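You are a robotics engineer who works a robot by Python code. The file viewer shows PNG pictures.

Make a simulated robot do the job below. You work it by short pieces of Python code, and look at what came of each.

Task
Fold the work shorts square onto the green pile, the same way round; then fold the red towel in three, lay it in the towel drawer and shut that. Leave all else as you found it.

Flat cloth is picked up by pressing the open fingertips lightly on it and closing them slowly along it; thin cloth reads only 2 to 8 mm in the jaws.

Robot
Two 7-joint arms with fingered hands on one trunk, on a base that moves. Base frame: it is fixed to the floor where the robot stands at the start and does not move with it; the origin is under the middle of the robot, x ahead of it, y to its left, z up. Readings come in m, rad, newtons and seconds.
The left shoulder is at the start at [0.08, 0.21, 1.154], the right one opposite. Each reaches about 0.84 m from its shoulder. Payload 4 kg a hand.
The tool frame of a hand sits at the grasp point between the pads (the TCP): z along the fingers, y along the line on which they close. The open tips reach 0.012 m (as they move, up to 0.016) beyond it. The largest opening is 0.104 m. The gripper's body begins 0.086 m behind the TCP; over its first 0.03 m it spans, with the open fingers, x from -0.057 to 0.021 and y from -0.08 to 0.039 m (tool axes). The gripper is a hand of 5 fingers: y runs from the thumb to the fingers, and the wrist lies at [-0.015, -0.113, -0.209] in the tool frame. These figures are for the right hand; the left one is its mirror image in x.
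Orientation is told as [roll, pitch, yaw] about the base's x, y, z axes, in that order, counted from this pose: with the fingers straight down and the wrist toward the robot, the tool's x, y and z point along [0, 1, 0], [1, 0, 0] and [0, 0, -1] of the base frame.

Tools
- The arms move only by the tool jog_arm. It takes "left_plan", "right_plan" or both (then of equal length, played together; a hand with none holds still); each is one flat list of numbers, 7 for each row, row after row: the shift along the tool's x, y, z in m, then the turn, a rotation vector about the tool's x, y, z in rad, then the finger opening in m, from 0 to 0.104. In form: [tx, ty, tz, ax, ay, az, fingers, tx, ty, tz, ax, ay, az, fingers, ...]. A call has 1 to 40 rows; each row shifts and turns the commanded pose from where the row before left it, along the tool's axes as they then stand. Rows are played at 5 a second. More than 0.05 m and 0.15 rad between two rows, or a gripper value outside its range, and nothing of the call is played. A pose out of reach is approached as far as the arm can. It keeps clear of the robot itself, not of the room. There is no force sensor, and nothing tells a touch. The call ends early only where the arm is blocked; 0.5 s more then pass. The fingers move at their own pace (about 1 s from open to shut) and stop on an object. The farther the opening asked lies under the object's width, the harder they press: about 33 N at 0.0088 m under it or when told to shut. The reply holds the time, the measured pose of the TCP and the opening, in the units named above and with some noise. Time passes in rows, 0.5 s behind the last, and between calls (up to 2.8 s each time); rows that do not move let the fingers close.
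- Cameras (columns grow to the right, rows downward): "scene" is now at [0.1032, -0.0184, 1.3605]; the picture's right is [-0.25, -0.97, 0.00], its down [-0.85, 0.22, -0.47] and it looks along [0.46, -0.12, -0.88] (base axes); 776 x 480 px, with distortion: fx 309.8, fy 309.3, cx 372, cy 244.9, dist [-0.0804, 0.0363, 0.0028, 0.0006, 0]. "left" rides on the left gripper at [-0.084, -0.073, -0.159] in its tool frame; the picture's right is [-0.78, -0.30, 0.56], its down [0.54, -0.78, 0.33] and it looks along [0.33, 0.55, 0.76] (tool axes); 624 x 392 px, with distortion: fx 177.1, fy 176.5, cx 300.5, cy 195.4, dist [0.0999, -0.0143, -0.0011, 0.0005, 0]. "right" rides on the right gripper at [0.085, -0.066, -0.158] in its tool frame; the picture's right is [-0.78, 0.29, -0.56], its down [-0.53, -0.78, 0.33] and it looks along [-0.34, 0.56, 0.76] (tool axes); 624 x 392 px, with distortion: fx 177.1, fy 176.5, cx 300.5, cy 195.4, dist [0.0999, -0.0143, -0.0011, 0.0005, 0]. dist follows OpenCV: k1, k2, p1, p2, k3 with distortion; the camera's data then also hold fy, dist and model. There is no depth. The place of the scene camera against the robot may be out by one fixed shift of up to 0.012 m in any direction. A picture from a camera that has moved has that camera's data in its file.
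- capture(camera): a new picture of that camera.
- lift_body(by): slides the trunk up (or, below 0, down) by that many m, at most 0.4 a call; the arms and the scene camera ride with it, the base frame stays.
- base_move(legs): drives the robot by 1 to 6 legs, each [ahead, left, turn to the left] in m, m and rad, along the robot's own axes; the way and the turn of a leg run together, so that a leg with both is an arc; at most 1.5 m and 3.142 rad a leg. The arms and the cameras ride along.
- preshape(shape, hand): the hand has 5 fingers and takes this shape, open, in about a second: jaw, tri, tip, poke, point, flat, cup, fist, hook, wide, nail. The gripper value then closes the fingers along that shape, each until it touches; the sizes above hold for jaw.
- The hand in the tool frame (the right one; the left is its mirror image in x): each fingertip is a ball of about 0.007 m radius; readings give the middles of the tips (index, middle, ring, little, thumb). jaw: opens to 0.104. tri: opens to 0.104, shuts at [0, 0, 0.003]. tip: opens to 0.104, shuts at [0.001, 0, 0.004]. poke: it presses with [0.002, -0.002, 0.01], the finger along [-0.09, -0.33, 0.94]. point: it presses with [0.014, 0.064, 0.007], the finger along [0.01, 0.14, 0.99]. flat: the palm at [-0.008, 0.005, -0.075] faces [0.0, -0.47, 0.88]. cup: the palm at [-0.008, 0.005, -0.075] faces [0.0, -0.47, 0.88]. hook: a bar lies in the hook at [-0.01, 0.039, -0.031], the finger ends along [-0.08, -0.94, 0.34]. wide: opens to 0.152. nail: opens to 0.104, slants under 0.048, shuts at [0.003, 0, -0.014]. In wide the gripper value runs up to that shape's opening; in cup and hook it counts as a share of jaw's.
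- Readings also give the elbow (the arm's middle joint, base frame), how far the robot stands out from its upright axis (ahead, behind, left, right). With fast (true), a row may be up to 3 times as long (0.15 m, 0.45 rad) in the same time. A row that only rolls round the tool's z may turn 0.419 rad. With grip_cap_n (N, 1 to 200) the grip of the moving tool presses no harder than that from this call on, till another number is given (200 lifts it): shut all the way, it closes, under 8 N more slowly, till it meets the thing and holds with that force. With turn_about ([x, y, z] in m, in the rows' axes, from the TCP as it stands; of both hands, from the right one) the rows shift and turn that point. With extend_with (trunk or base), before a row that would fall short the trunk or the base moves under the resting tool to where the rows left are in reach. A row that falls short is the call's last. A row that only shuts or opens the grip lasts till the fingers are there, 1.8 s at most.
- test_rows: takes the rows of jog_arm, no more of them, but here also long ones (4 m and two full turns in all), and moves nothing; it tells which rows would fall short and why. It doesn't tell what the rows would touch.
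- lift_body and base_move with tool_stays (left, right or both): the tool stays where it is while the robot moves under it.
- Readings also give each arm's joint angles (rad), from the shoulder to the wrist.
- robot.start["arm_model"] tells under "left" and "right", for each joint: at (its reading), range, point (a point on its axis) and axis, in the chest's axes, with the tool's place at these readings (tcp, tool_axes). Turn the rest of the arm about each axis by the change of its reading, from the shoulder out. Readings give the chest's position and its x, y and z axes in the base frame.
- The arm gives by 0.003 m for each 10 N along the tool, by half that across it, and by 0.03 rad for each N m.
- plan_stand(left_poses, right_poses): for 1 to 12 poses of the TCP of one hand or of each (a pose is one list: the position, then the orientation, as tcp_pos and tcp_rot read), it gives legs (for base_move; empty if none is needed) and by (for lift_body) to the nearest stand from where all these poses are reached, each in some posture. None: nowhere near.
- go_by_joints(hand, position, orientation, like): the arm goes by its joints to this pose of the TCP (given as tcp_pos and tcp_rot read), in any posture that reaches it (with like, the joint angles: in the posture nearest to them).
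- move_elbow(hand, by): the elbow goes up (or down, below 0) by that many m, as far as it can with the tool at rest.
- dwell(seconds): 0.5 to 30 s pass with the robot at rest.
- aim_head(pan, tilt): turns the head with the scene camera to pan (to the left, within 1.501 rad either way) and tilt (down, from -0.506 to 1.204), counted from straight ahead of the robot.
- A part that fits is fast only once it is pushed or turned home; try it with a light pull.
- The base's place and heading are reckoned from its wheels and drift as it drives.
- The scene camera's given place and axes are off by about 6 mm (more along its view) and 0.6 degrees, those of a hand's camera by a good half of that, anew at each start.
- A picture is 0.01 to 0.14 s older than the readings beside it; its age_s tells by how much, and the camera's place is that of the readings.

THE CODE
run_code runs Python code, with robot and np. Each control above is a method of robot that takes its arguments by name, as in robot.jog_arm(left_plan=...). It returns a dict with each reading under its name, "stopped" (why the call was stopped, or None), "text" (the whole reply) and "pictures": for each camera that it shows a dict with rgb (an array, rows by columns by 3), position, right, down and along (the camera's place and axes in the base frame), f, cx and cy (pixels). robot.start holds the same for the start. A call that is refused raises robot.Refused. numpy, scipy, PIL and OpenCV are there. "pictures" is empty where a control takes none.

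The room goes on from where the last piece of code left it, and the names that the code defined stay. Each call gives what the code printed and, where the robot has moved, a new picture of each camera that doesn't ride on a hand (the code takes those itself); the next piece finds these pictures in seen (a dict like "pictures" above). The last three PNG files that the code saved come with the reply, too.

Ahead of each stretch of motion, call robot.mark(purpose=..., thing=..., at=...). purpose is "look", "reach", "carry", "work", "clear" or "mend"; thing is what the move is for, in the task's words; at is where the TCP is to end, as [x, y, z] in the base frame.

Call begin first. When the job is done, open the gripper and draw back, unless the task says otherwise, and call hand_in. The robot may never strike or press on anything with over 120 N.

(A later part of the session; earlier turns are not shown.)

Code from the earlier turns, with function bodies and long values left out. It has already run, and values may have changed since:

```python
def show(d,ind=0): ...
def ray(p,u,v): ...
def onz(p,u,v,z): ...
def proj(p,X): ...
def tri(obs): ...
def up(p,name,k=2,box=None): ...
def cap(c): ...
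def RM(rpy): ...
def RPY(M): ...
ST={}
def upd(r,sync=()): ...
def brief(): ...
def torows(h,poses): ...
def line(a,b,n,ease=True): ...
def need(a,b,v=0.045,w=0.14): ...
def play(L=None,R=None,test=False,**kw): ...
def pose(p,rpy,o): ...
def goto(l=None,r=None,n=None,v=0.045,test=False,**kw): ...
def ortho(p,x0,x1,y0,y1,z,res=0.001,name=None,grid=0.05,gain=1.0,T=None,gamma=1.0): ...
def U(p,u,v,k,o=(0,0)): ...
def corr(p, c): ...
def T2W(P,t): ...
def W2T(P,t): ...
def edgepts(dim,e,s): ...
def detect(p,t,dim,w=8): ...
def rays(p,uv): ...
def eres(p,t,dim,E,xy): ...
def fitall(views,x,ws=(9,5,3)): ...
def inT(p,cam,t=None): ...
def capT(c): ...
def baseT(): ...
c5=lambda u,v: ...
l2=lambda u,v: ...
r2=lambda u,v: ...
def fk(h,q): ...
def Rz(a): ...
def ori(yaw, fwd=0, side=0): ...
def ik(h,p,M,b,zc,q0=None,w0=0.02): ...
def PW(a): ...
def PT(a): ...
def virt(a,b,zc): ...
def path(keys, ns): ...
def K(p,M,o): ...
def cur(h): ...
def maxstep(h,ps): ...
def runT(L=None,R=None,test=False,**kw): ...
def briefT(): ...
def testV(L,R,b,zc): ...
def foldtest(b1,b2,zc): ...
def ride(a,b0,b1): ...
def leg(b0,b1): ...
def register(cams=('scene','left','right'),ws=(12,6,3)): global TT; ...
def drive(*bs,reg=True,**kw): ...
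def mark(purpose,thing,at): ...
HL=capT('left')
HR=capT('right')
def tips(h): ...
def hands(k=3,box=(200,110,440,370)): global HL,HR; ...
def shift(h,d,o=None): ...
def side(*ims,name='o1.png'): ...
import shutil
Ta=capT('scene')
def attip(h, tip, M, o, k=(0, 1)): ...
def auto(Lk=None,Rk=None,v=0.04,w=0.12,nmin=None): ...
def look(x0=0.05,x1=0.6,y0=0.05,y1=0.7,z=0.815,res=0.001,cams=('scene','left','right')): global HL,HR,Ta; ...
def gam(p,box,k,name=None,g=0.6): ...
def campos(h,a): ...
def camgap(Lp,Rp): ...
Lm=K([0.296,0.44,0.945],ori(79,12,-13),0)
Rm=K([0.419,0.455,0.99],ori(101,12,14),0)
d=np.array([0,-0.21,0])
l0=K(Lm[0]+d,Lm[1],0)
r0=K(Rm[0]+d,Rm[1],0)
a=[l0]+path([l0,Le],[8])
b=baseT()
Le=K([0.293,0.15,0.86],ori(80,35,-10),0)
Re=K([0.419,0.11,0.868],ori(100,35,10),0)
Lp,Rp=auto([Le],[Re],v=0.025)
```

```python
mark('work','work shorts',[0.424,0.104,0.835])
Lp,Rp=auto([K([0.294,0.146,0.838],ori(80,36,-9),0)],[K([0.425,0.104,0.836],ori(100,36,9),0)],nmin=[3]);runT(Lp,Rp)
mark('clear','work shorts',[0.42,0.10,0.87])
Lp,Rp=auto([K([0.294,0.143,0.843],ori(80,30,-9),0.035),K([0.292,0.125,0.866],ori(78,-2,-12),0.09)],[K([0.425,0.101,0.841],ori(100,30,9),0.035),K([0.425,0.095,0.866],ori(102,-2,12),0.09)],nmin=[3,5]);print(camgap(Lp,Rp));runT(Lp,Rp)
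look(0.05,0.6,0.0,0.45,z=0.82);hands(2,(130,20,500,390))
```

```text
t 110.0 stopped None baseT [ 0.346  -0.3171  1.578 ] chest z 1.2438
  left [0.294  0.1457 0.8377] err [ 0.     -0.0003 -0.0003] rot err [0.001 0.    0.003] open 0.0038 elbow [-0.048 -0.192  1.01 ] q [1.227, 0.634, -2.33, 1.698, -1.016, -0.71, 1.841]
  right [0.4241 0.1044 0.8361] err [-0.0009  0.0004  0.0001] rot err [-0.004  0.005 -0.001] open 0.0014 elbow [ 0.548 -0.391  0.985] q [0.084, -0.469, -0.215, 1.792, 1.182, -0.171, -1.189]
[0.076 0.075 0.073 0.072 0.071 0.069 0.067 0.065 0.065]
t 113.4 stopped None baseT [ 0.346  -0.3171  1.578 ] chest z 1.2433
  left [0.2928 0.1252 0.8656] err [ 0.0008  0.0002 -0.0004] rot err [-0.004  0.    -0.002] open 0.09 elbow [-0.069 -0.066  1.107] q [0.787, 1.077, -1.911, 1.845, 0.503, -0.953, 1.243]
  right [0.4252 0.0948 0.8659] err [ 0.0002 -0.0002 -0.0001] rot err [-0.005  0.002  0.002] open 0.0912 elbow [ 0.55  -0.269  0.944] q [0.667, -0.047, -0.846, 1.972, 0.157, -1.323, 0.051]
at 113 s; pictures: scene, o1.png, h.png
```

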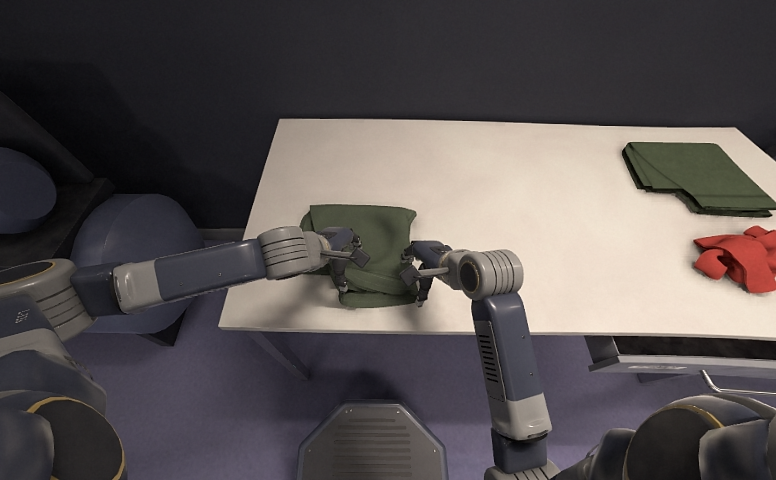

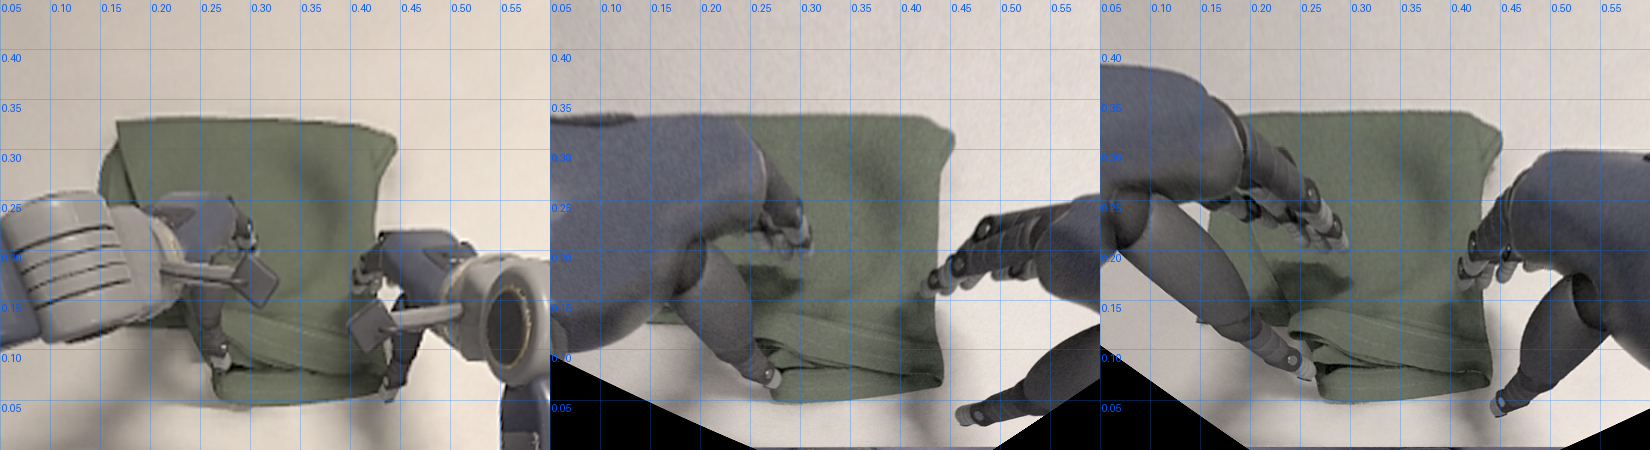

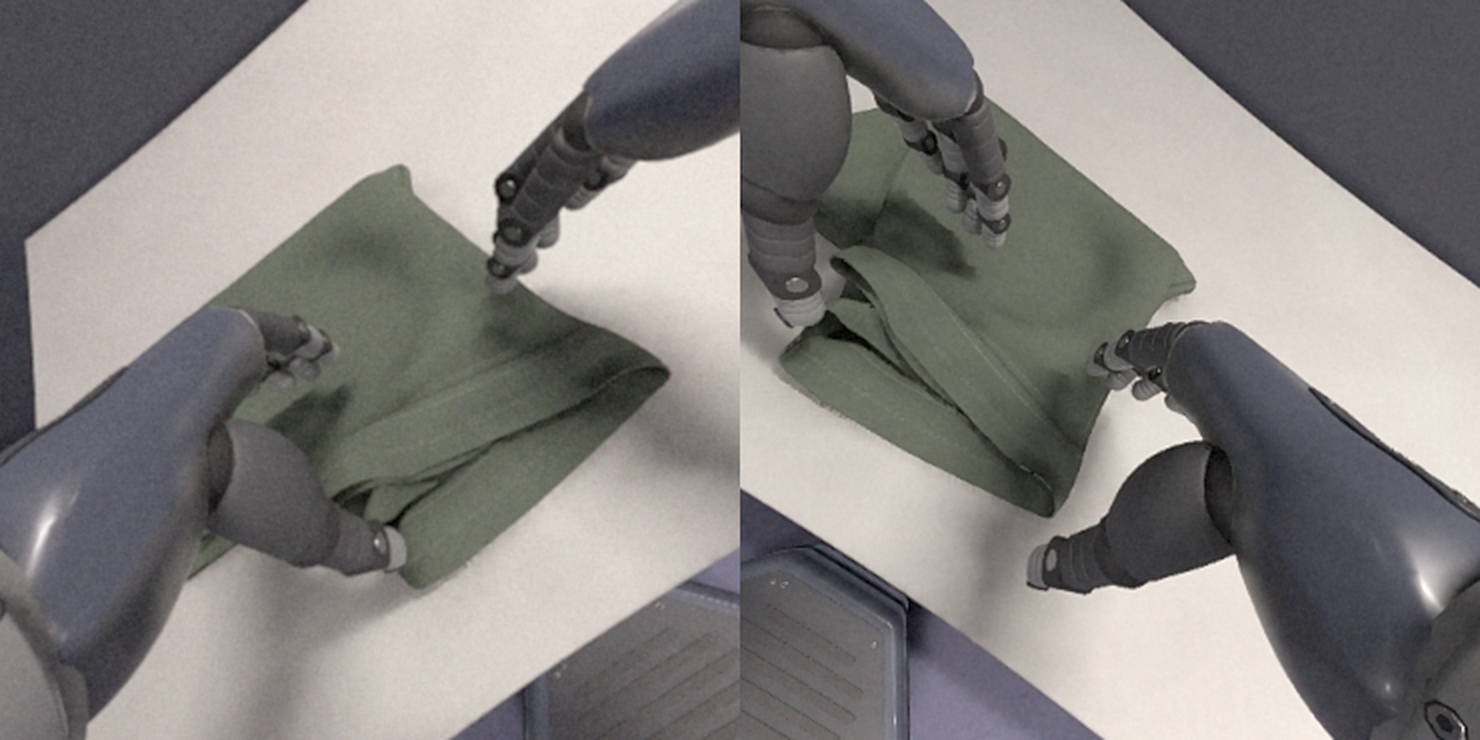

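```python
mark('mend','work shorts',[0.28,0.0,0.84])
Mk=ori(86,-16,-5)
Lk=[attip('left',[0.288,0.172,0.829],ori(82,-14,-9),0.10),attip('left',[0.284,0.115,0.823],Mk,0.10),attip('left',[0.283,0.06,0.8175],Mk,0.10),attip('left',[0.283,0.035,0.845],Mk,0.10)]
Rk=[K([0.445,0.14,0.885],ori(102,-4,12),0.08),K([0.45,0.22,0.895],ori(102,-8,10),0.07),K([0.44,0.28,0.895],ori(100,-12,8),0.07),K([0.43,0.30,0.89],ori(98,-15,6),0.07)]
Lp,Rp=auto(Lk,Rk,nmin=[4,5,5,3]);print(camgap(Lp,Rp));runT(Lp,Rp,test=True);runT(Lp,Rp)
look(0.05,0.6,0.0,0.45,z=0.82);hands(2,(130,20,500,390))
```

```text
[0.066 0.07  0.073 0.075 0.075 0.084 0.102 0.126 0.151 0.176 0.201 0.226
 0.249 0.27  0.291 0.31  0.319]
(np.float64(0.0166), np.float64(0.076)) (np.float64(0.0174), np.float64(0.028))
every row is in reach
left fingertips at the last pose, as now bent (base frame): [[-0.448, 0.176, 0.847], [-0.465, 0.175, 0.845], [-0.482, 0.177, 0.847], [-0.499, 0.18, 0.862], [-0.454, 0.075, 0.876]]
right fingertips at the last pose, as now bent (base frame): [[-0.347, 0.503, 0.873], [-0.33, 0.506, 0.872], [-0.313, 0.51, 0.874], [-0.298, 0.514, 0.887], [-0.32, 0.405, 0.901]]
t 117.3 stopped None baseT [ 0.346  -0.3171  1.578 ] chest z 1.2432
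  left [ 0.2824 -0.0195  0.8639] err [ 0.001  -0.0003 -0.0007] rot err [-0.005  0.002  0.002] open 0.1006 elbow [-0.054 -0.057  1.099] q [0.73, 1.038, -2.056, 2.152, 0.496, -1.422, 1.578]
  right [0.4298 0.2999 0.89  ] err [-0.0002 -0.0001  0.    ] rot err [ 0.002  0.005 -0.   ] open 0.0694 elbow [ 0.608 -0.014  1.05 ] q [0.18, 0.922, -0.726, 1.007, 0.541, -1.354, 0.344]
at 117 s; pictures: scene, o1.png, h.png
```

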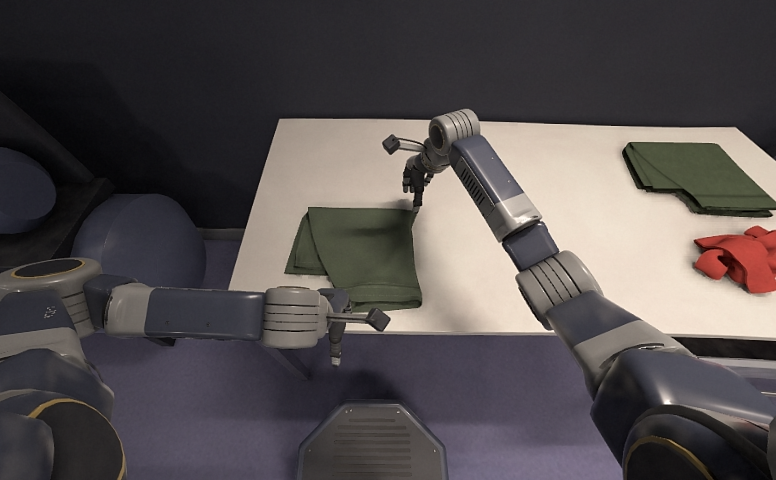

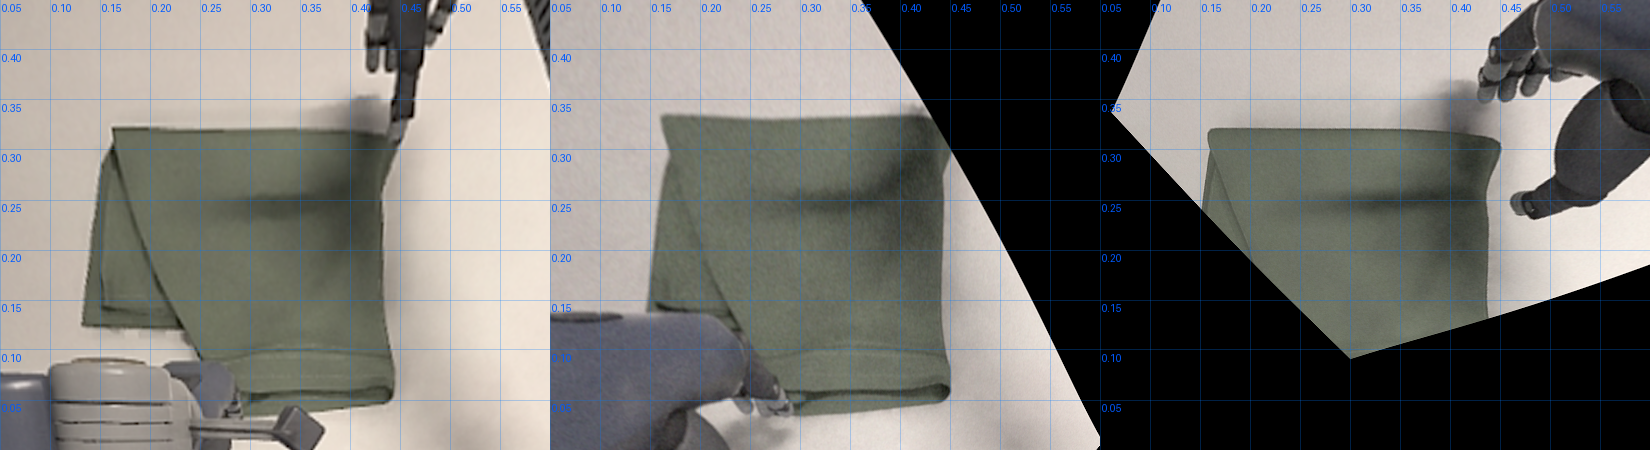

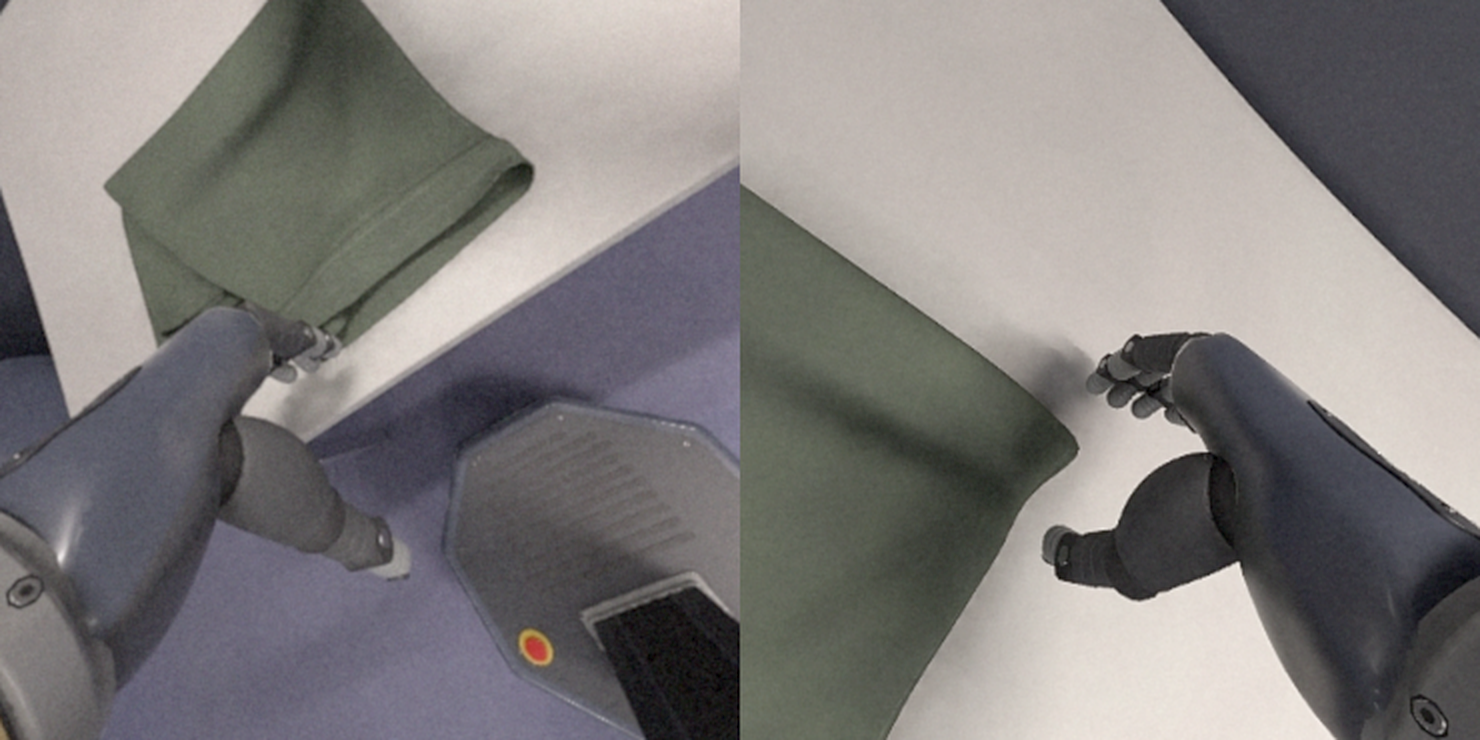

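```python
mark('reach','work shorts',[0.40,0.31,0.86])
ML=ori(83,-11,-4);MR=ori(97,-11,4)
Lp,Rp=auto([K([0.24,0.14,0.90],ori(84,-12,-5),0.075),K([0.203,0.31,0.865],ML,0.055)],[K([0.415,0.305,0.885],ori(97,-13,5),0.06),K([0.398,0.31,0.865],MR,0.055)],nmin=[4,4]);print(camgap(Lp,Rp));runT(Lp,Rp)
look(0.1,0.5,0.0,0.42,z=0.82,res=0.0007);hands(2,(130,20,500,390))
# what the earlier right-hand picture showed of my mast
M=ori(176);q=dict(HR);q['position']=np.array([0.7357,0.1387,0.8807])+M@[0.085,-0.066,-0.158];q['right']=M@[-0.78,0.29,-0.56];q['down']=M@[-0.53,-0.78,0.33];q['along']=M@[-0.34,0.56,0.76]
for u in (5,60,110,160):
    o,d=ray(q,u,0);Rb=Rz(-1.2215);o=Rb@(o-[0.5432,-0.1126,0]);d=Rb@d;print(u,o+d*(-0.065-o[0])/d[0])
for f in (-12,-5,0):
    testV([K([1.2,0.4,1.1],ori(83,0,-4),0),K([1.198,0.585,0.855],ori(83,f,-4),0)],[K([1.4,0.4,1.1],ori(97,0,4),0),K([1.393,0.585,0.855],ori(97,f,4),0)],[1.24,-0.08,np.pi/2],1.2435)
```

```text
[0.309 0.283 0.248 0.211 0.178 0.143 0.103 0.07  0.054 0.052]
t 119.8 stopped None baseT [ 0.346  -0.3171  1.578 ] chest z 1.2434
  left [0.2044 0.3106 0.8649] err [ 0.0014  0.0006 -0.0001] rot err [ 0.    -0.003  0.002] open 0.0546 elbow [-0.012  0.005  1.152] q [0.466, 1.255, -1.634, 1.021, 1.147, -0.923, 0.567]
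  right [0.3974 0.3101 0.8652] err [-0.0006  0.0001  0.0002] rot err [0.002 0.005 0.   ] open 0.0554 elbow [ 0.591 -0.014  1.045] q [0.101, 0.897, -0.761, 0.956, 0.456, -1.229, 0.431]
5 [-0.065  -0.079   0.7805]
60 [-0.065  -0.0361  0.7828]
110 [-0.065   0.0137  0.7864]
160 [-0.065   0.0796  0.7912]
every row is in reach

every row is in reach

every row is in reach
at 120 s; pictures: scene, o1.png, h.png
```

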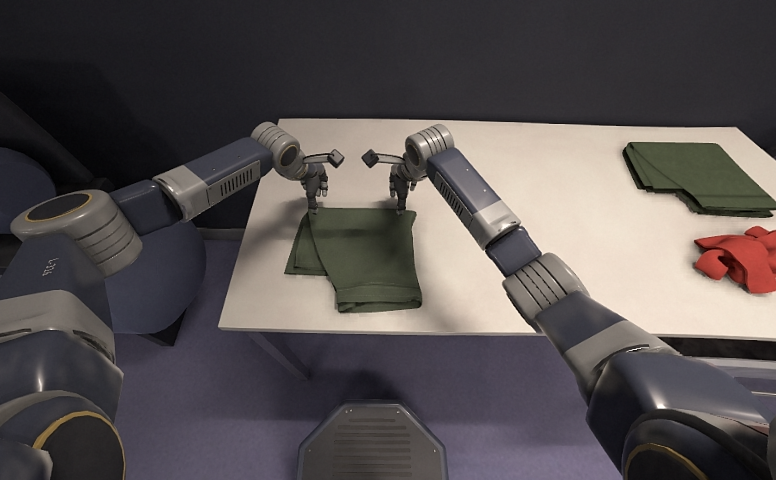

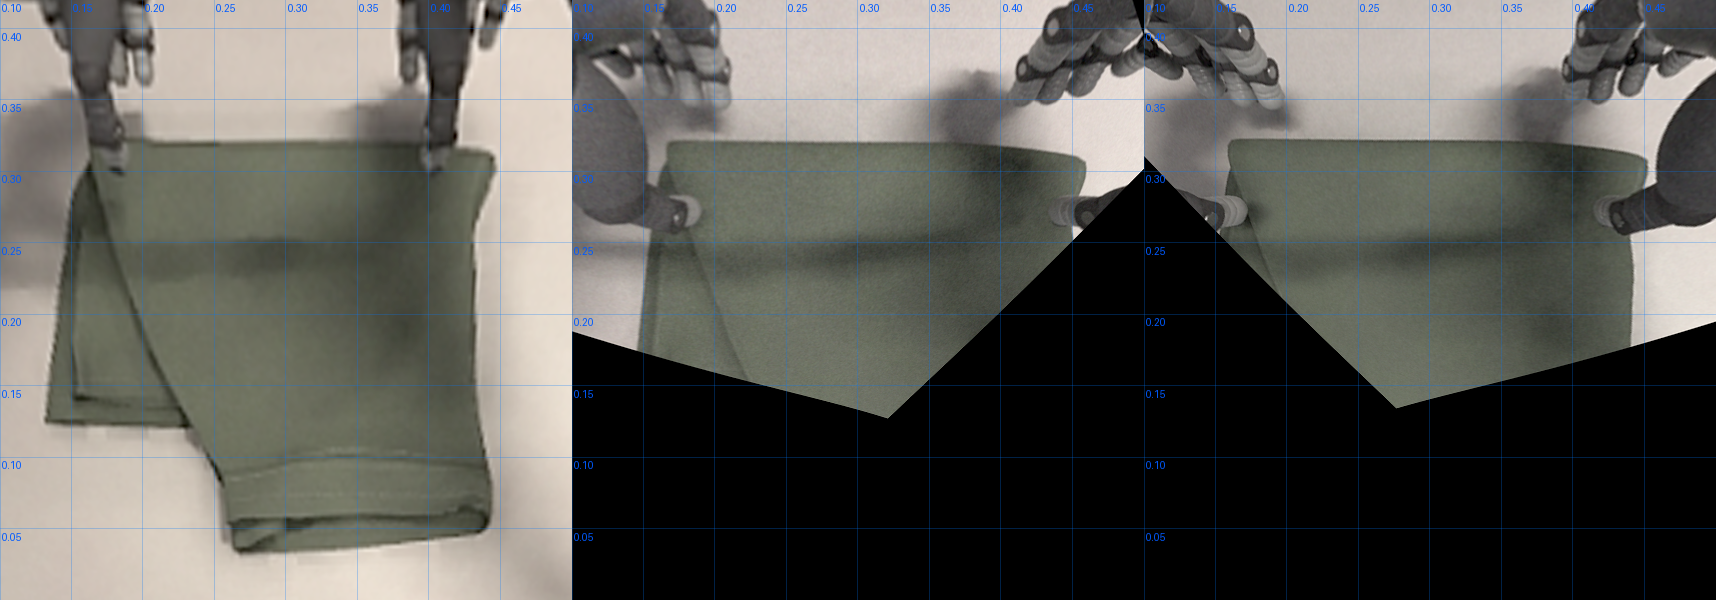

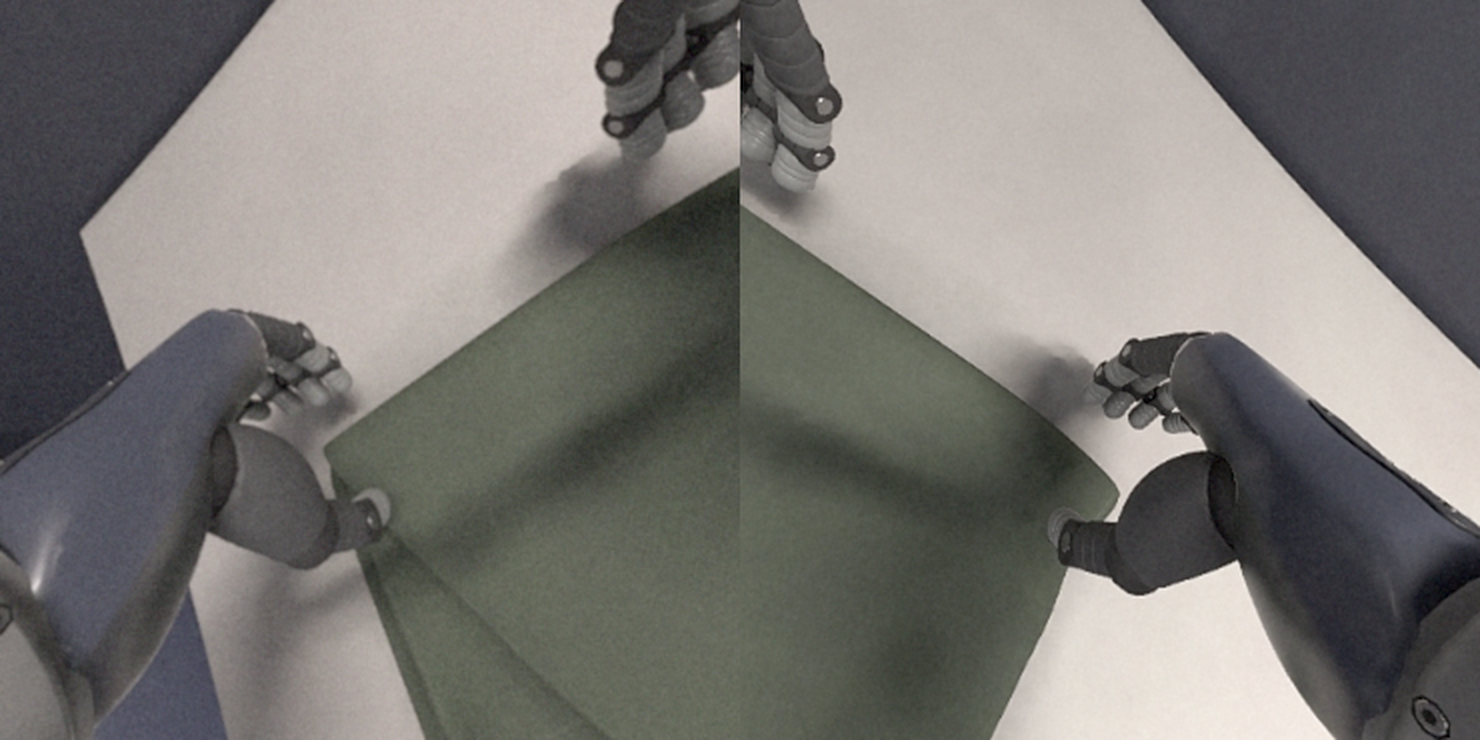

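```python
GL=K([0.206,0.305,0.8165],ML,0.055);GR=K([0.398,0.303,0.8165],MR,0.055)
Lp,Rp=auto([K(GL[0]+[0,0.002,0.016],ML,0.055),GL],[K(GR[0]+[0,0.002,0.016],MR,0.055),GR],nmin=[3,3])
runT(Lp,Rp);print(tips('left'),tips('right'));hands()
```

```text
t 121.2 stopped None baseT [ 0.346  -0.3171  1.578 ] chest z 1.2439
  left [0.207  0.3056 0.8181] err [0.001  0.0006 0.0016] rot err [-0.005 -0.002  0.002] open 0.0548 elbow [-0.001  0.001  1.13 ] q [0.436, 1.176, -1.674, 0.946, 1.107, -0.827, 0.571]
  right [0.3972 0.3035 0.8192] err [-0.0008  0.0005  0.0027] rot err [-0.003  0.005 -0.002] open 0.0554 elbow [ 0.587 -0.028  1.031] q [0.091, 0.831, -0.768, 0.894, 0.424, -1.11, 0.424]
[[0.2166 0.3373 0.8081]
 [0.2005 0.3395 0.8067]
 [0.1833 0.3423 0.8091]
 [0.1683 0.3483 0.8198]
 [0.2024 0.2709 0.8217]] [[0.3871 0.3358 0.8092]
 [0.4035 0.3372 0.8085]
 [0.4206 0.3418 0.8106]
 [0.4362 0.3473 0.8209]
 [0.402  0.2677 0.8222]]
at 121 s; pictures: scene, h.png
```

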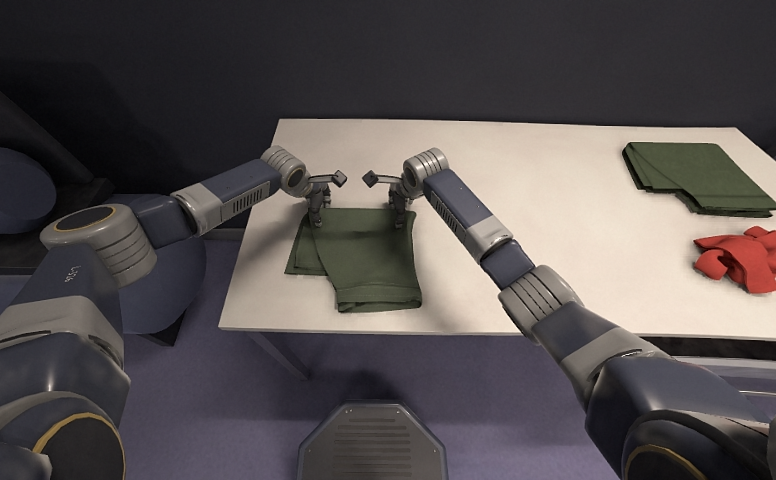

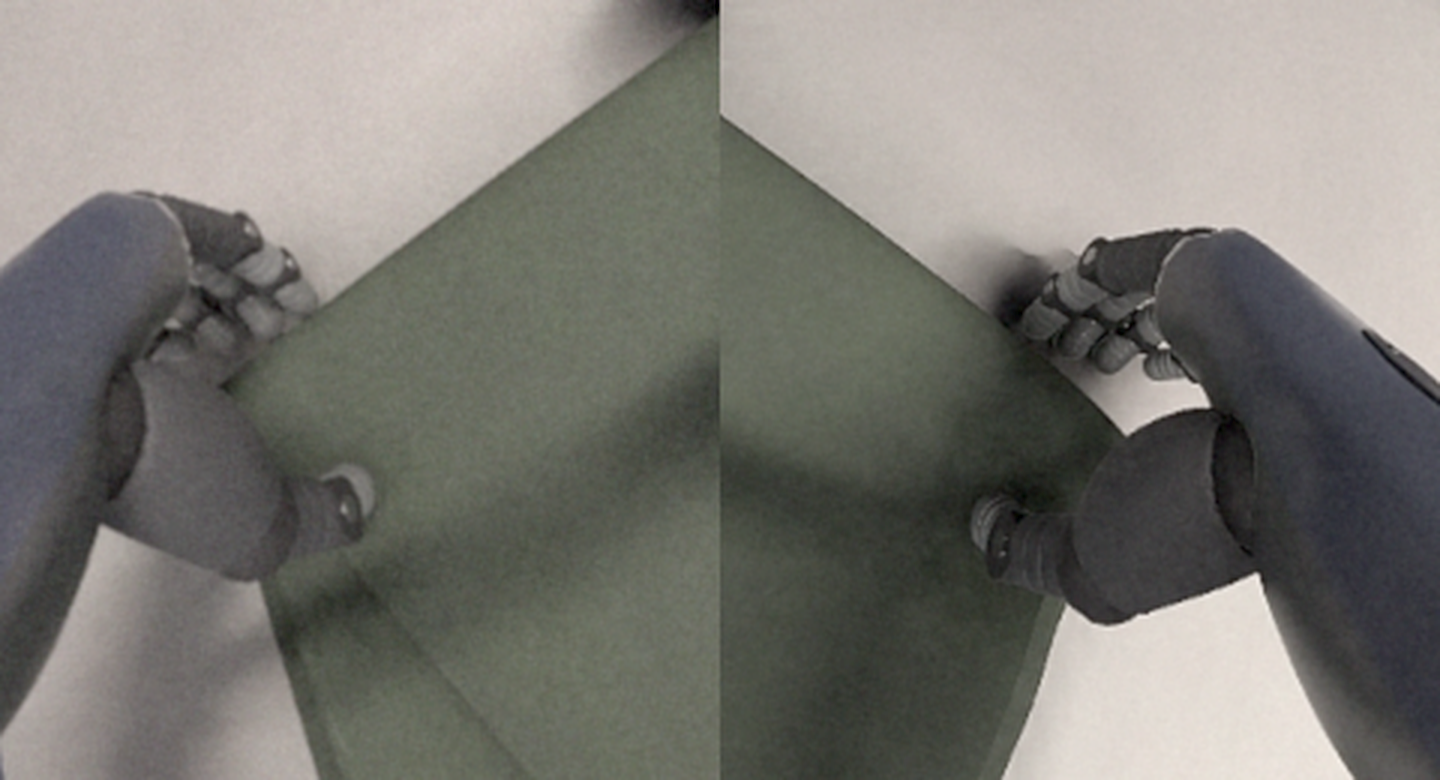

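```python
mark('work','work shorts',[0.40,0.28,0.817])
L2=K([0.203,0.280,0.8155],ori(83,-19,-4),0.0);R2=K([0.401,0.278,0.8155],ori(97,-19,4),0.0)
runT(line(cur('left'),L2,11,False)+[L2],line(cur('right'),R2,11,False)+[R2]);print(tips('left'),tips('right'));hands()
```

```text
t 124.1 stopped None baseT [ 0.346  -0.3171  1.578 ] chest z 1.2437
  left [0.2053 0.2799 0.8159] err [ 0.0023 -0.0001  0.0004] rot err [ 0.003 -0.002  0.001] open 0.0084 elbow [0.004 0.005 1.132] q [0.412, 1.183, -1.646, 0.913, 1.206, -0.972, 0.499]
  right [0.4    0.2791 0.8175] err [-0.001   0.0011  0.002 ] rot err [-0.002  0.004  0.003] open 0.0094 elbow [ 0.582 -0.022  1.037] q [0.07, 0.859, -0.749, 0.862, 0.482, -1.244, 0.405]
[[0.2133 0.2905 0.8074]
 [0.196  0.2917 0.807 ]
 [0.1788 0.289  0.8103]
 [0.1637 0.2961 0.8214]
 [0.2076 0.2764 0.817 ]] [[0.3876 0.2899 0.8098]
 [0.41   0.2912 0.8086]
 [0.4274 0.2911 0.8119]
 [0.442  0.2978 0.8219]
 [0.3954 0.2778 0.8191]]
at 124 s; pictures: scene, h.png
```

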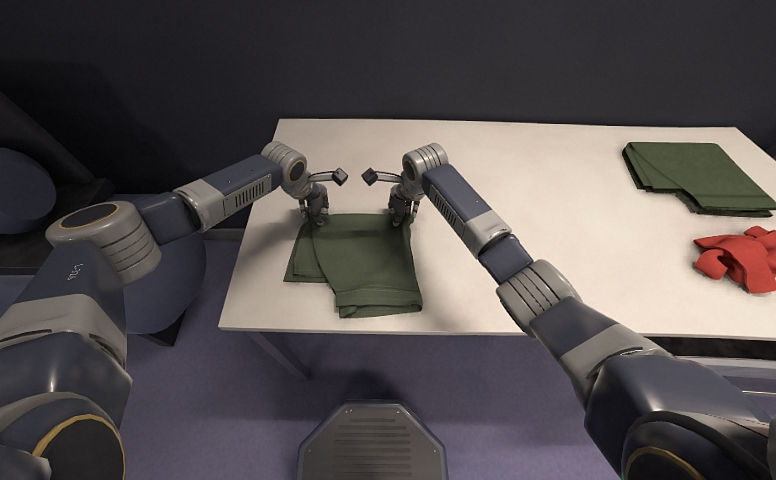

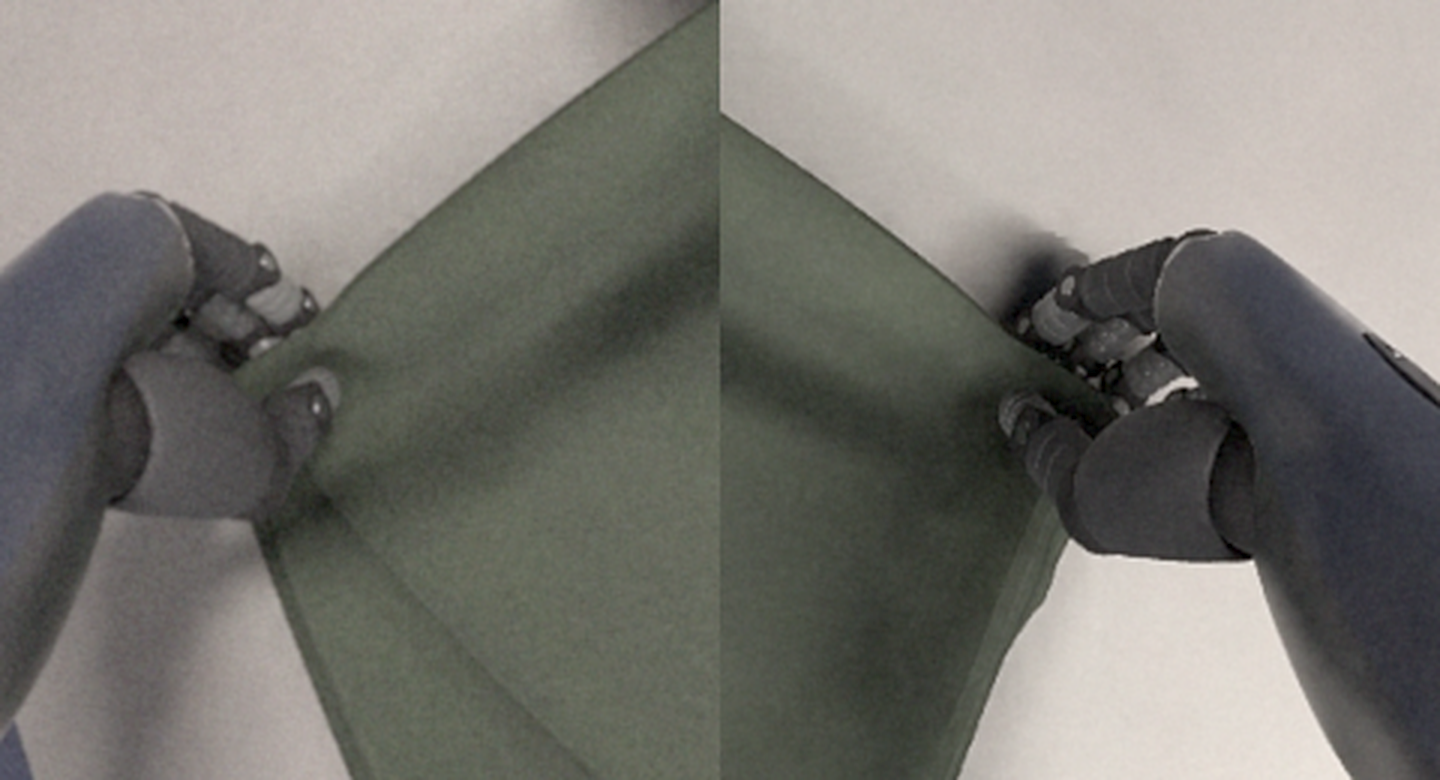

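```python
look(0.1,0.5,-0.02,0.40,z=0.82,res=0.0007);shutil.copy('o1.png','o2.png')
mark('carry','work shorts',[0.44,0.22,0.95])
Lp,Rp=auto([K([0.205,0.275,0.85],ori(82,-16,-5),0),K([0.215,0.235,0.95],ori(80,-5,-6),0)],[K([0.401,0.273,0.85],ori(98,-16,5),0),K([0.412,0.233,0.95],ori(100,-5,6),0)],v=0.022,nmin=[3,5]);print(camgap(Lp,Rp))
runT(Lp,Rp);hands(2,(130,20,500,390));gam(capT('scene'),(240,130,480,360),4,'c.png')
```

```text
[0.05  0.053 0.056 0.06  0.066 0.071 0.076 0.078]
t 127.9 stopped None baseT [ 0.346  -0.3171  1.578 ] chest z 1.2431
  left [0.2165 0.2354 0.9497] err [ 0.0015  0.0004 -0.0003] rot err [ 0.002  0.002 -0.001] open 0.005 elbow [-0.075 -0.036  1.179] q [0.724, 1.351, -1.627, 1.578, 1.028, -1.038, 0.819]
  right [0.411  0.2331 0.9501] err [-0.001   0.0001  0.0001] rot err [ 0.     0.001 -0.004] open 0.0068 elbow [ 0.625 -0.059  1.012] q [0.304, 0.738, -0.785, 1.56, 0.41, -1.508, 0.457]
at 128 s; pictures: scene, o2.png, h.png, c.png
```

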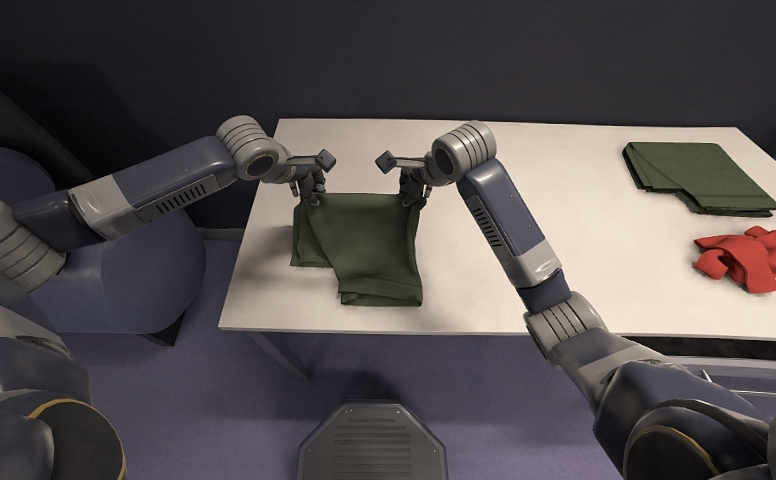

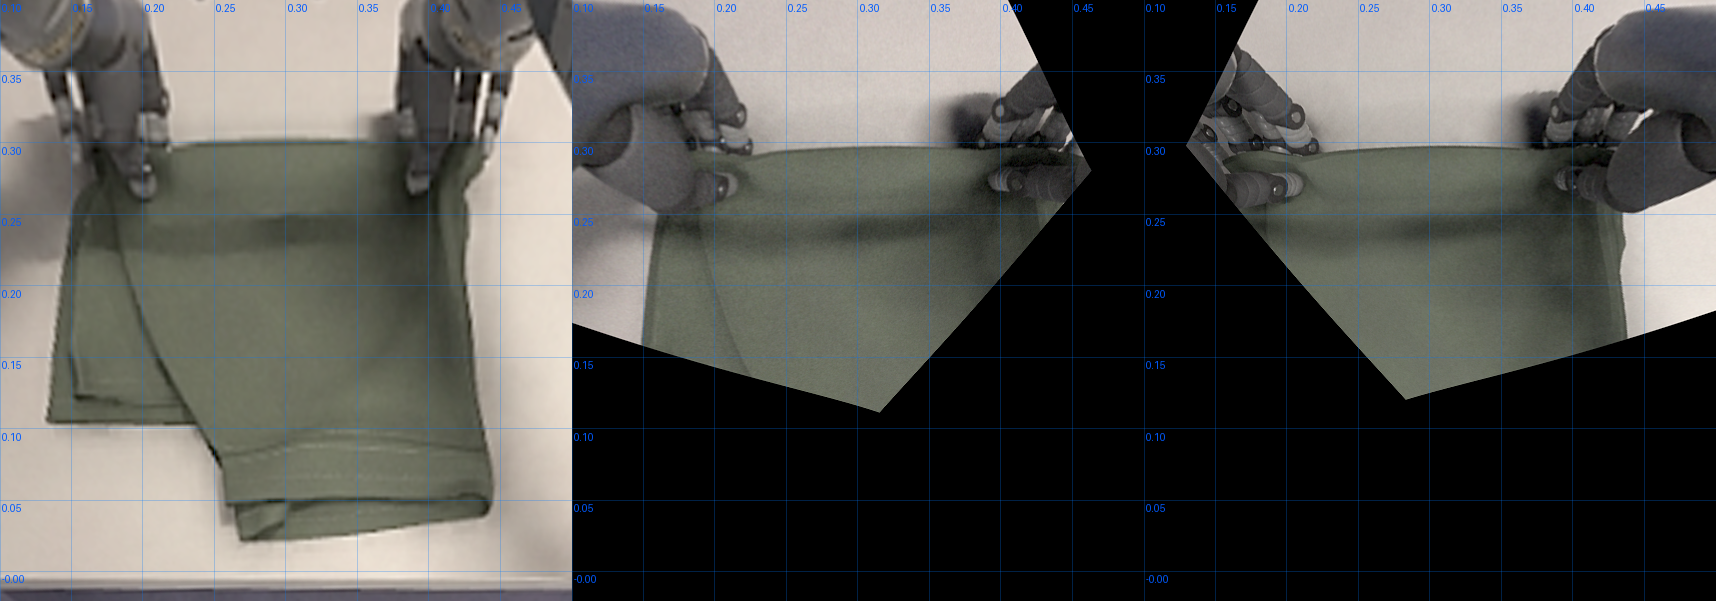

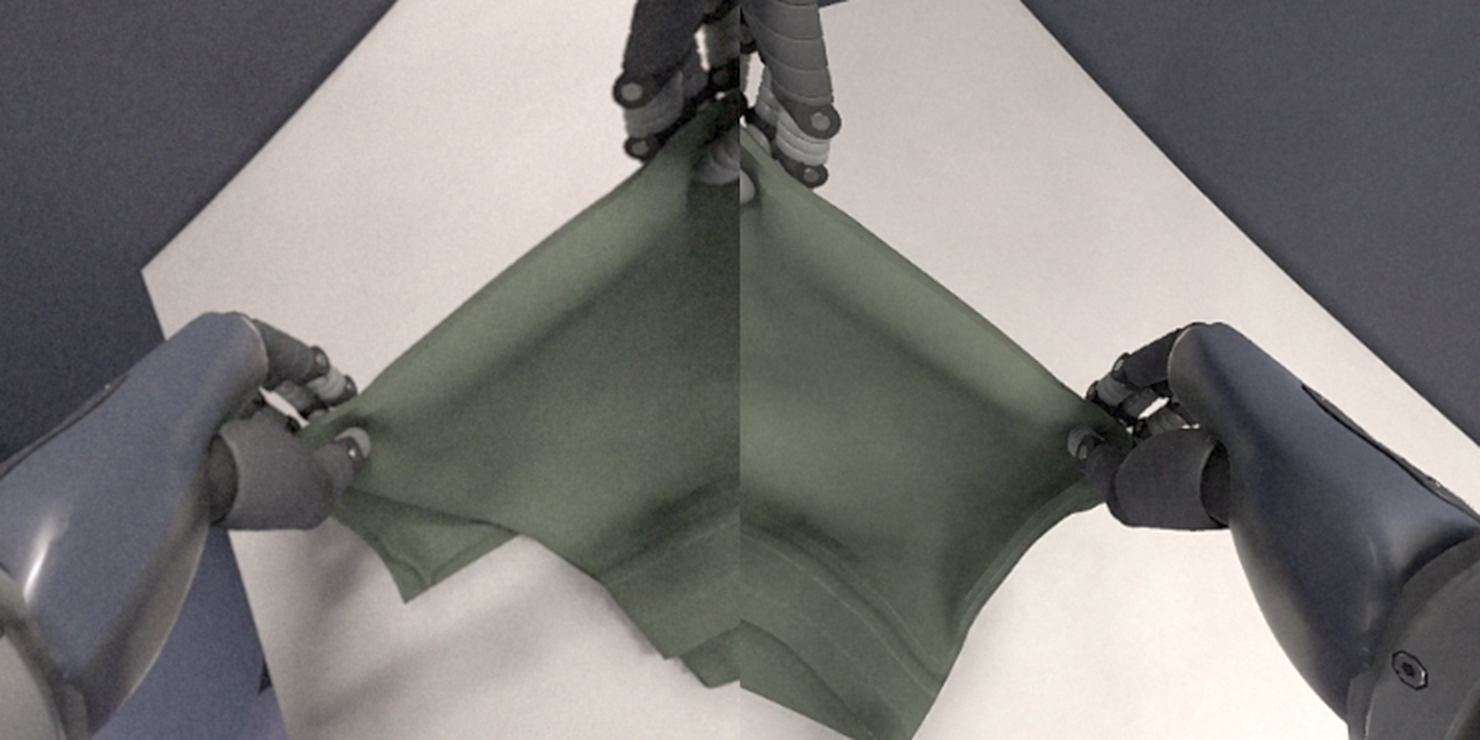

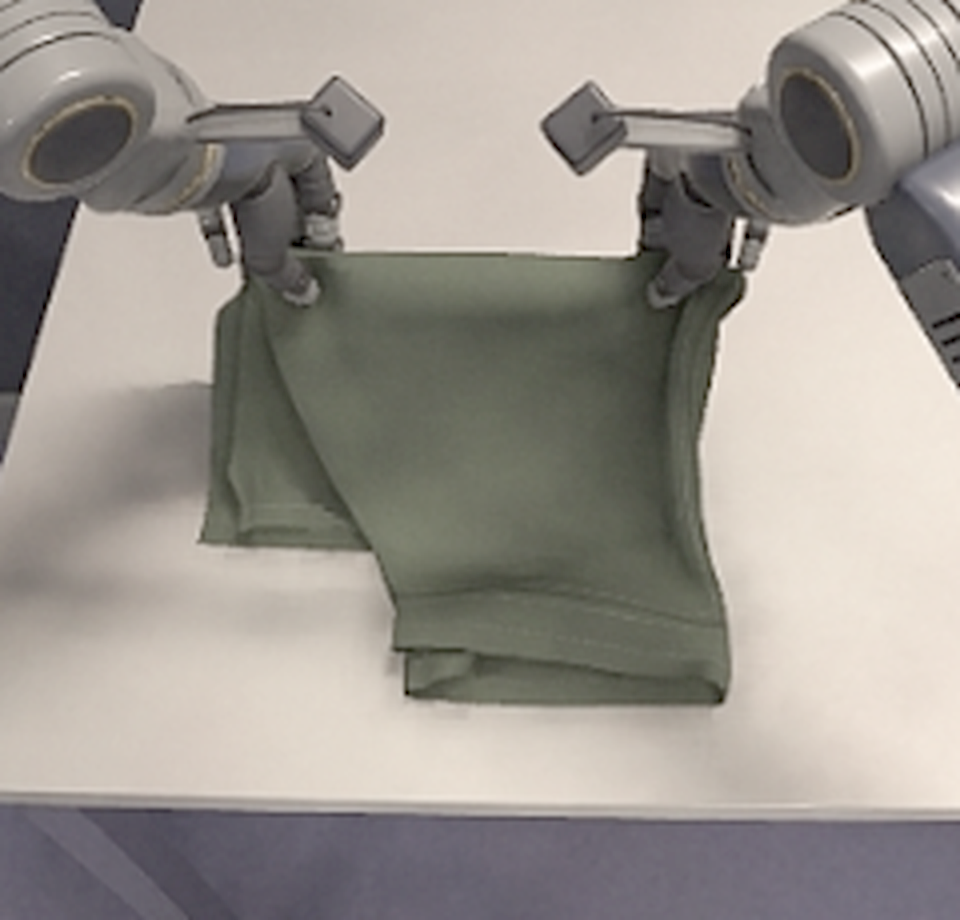

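```python
mark('carry','work shorts',[1.39,0.38,1.13])
Tpile_a=capT('scene')
Lp,Rp=auto([K([0.245,0.185,1.05],ori(80,5,-6),0),K([0.302,0.15,1.135],ori(80,12,-6),0)],[K([0.441,0.184,1.05],ori(100,5,6),0),K([0.498,0.149,1.135],ori(100,12,6),0)],v=0.025)
runT(Lp,Rp,test=True);runT(Lp,Rp)
gam(capT('scene'),(200,60,560,400),3,'c0.png')
drive([1.24,-0.09,90],reg=False);briefT()
hands(2,(130,20,500,390))
```

```text
(np.float64(0.0304), np.float64(0.046)) (np.float64(0.0302), np.float64(0.046))
every row is in reach
left fingertips at the last pose, as now bent (base frame): [[-0.435, 0.309, 1.134], [-0.454, 0.312, 1.132], [-0.471, 0.305, 1.132], [-0.489, 0.305, 1.144], [-0.442, 0.293, 1.135]]
right fingertips at the last pose, as now bent (base frame): [[-0.26, 0.325, 1.134], [-0.243, 0.324, 1.133], [-0.226, 0.324, 1.133], [-0.21, 0.327, 1.144], [-0.255, 0.309, 1.136]]
t 130.4 stopped None baseT [ 0.346  -0.3171  1.578 ] chest z 1.2441
  left [0.3044 0.1497 1.1347] err [ 0.0024 -0.0003 -0.0003] rot err [ 0.005  0.006 -0.004] open 0.0049 elbow [-0.053 -0.008  1.265] q [0.611, 1.658, -1.318, 2.061, 0.976, -1.415, 1.316]
  right [0.4978 0.1491 1.1348] err [-0.0002  0.0001 -0.0002] rot err [ 0.006  0.002 -0.001] open 0.0059 elbow [ 0.686 -0.052  1.046] q [0.567, 0.908, -0.592, 2.152, 0.667, -1.894, 0.473]
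legs [[0.224, -0.895, -0.007]] stopped None odo baseT [ 1.2344 -0.0909  1.578 ]
t 136.1 stopped None baseT [ 1.2344 -0.0909  1.578 ] chest z 1.2441
  left [1.1925 0.3793 1.1343] err [0. 0. 0.] rot err [0. 0. 0.] open 0.0049 elbow [0.834 0.221 1.265] q [0.613, 1.655, -1.321, 2.065, 0.967, -1.41, 1.318]
  right [1.386  0.3779 1.1346] err [0. 0. 0.] rot err [0. 0. 0.] open 0.0059 elbow [1.572 0.174 1.045] q [0.569, 0.902, -0.593, 2.159, 0.661, -1.887, 0.469]
at 136 s; pictures: scene, c0.png, h.png
```

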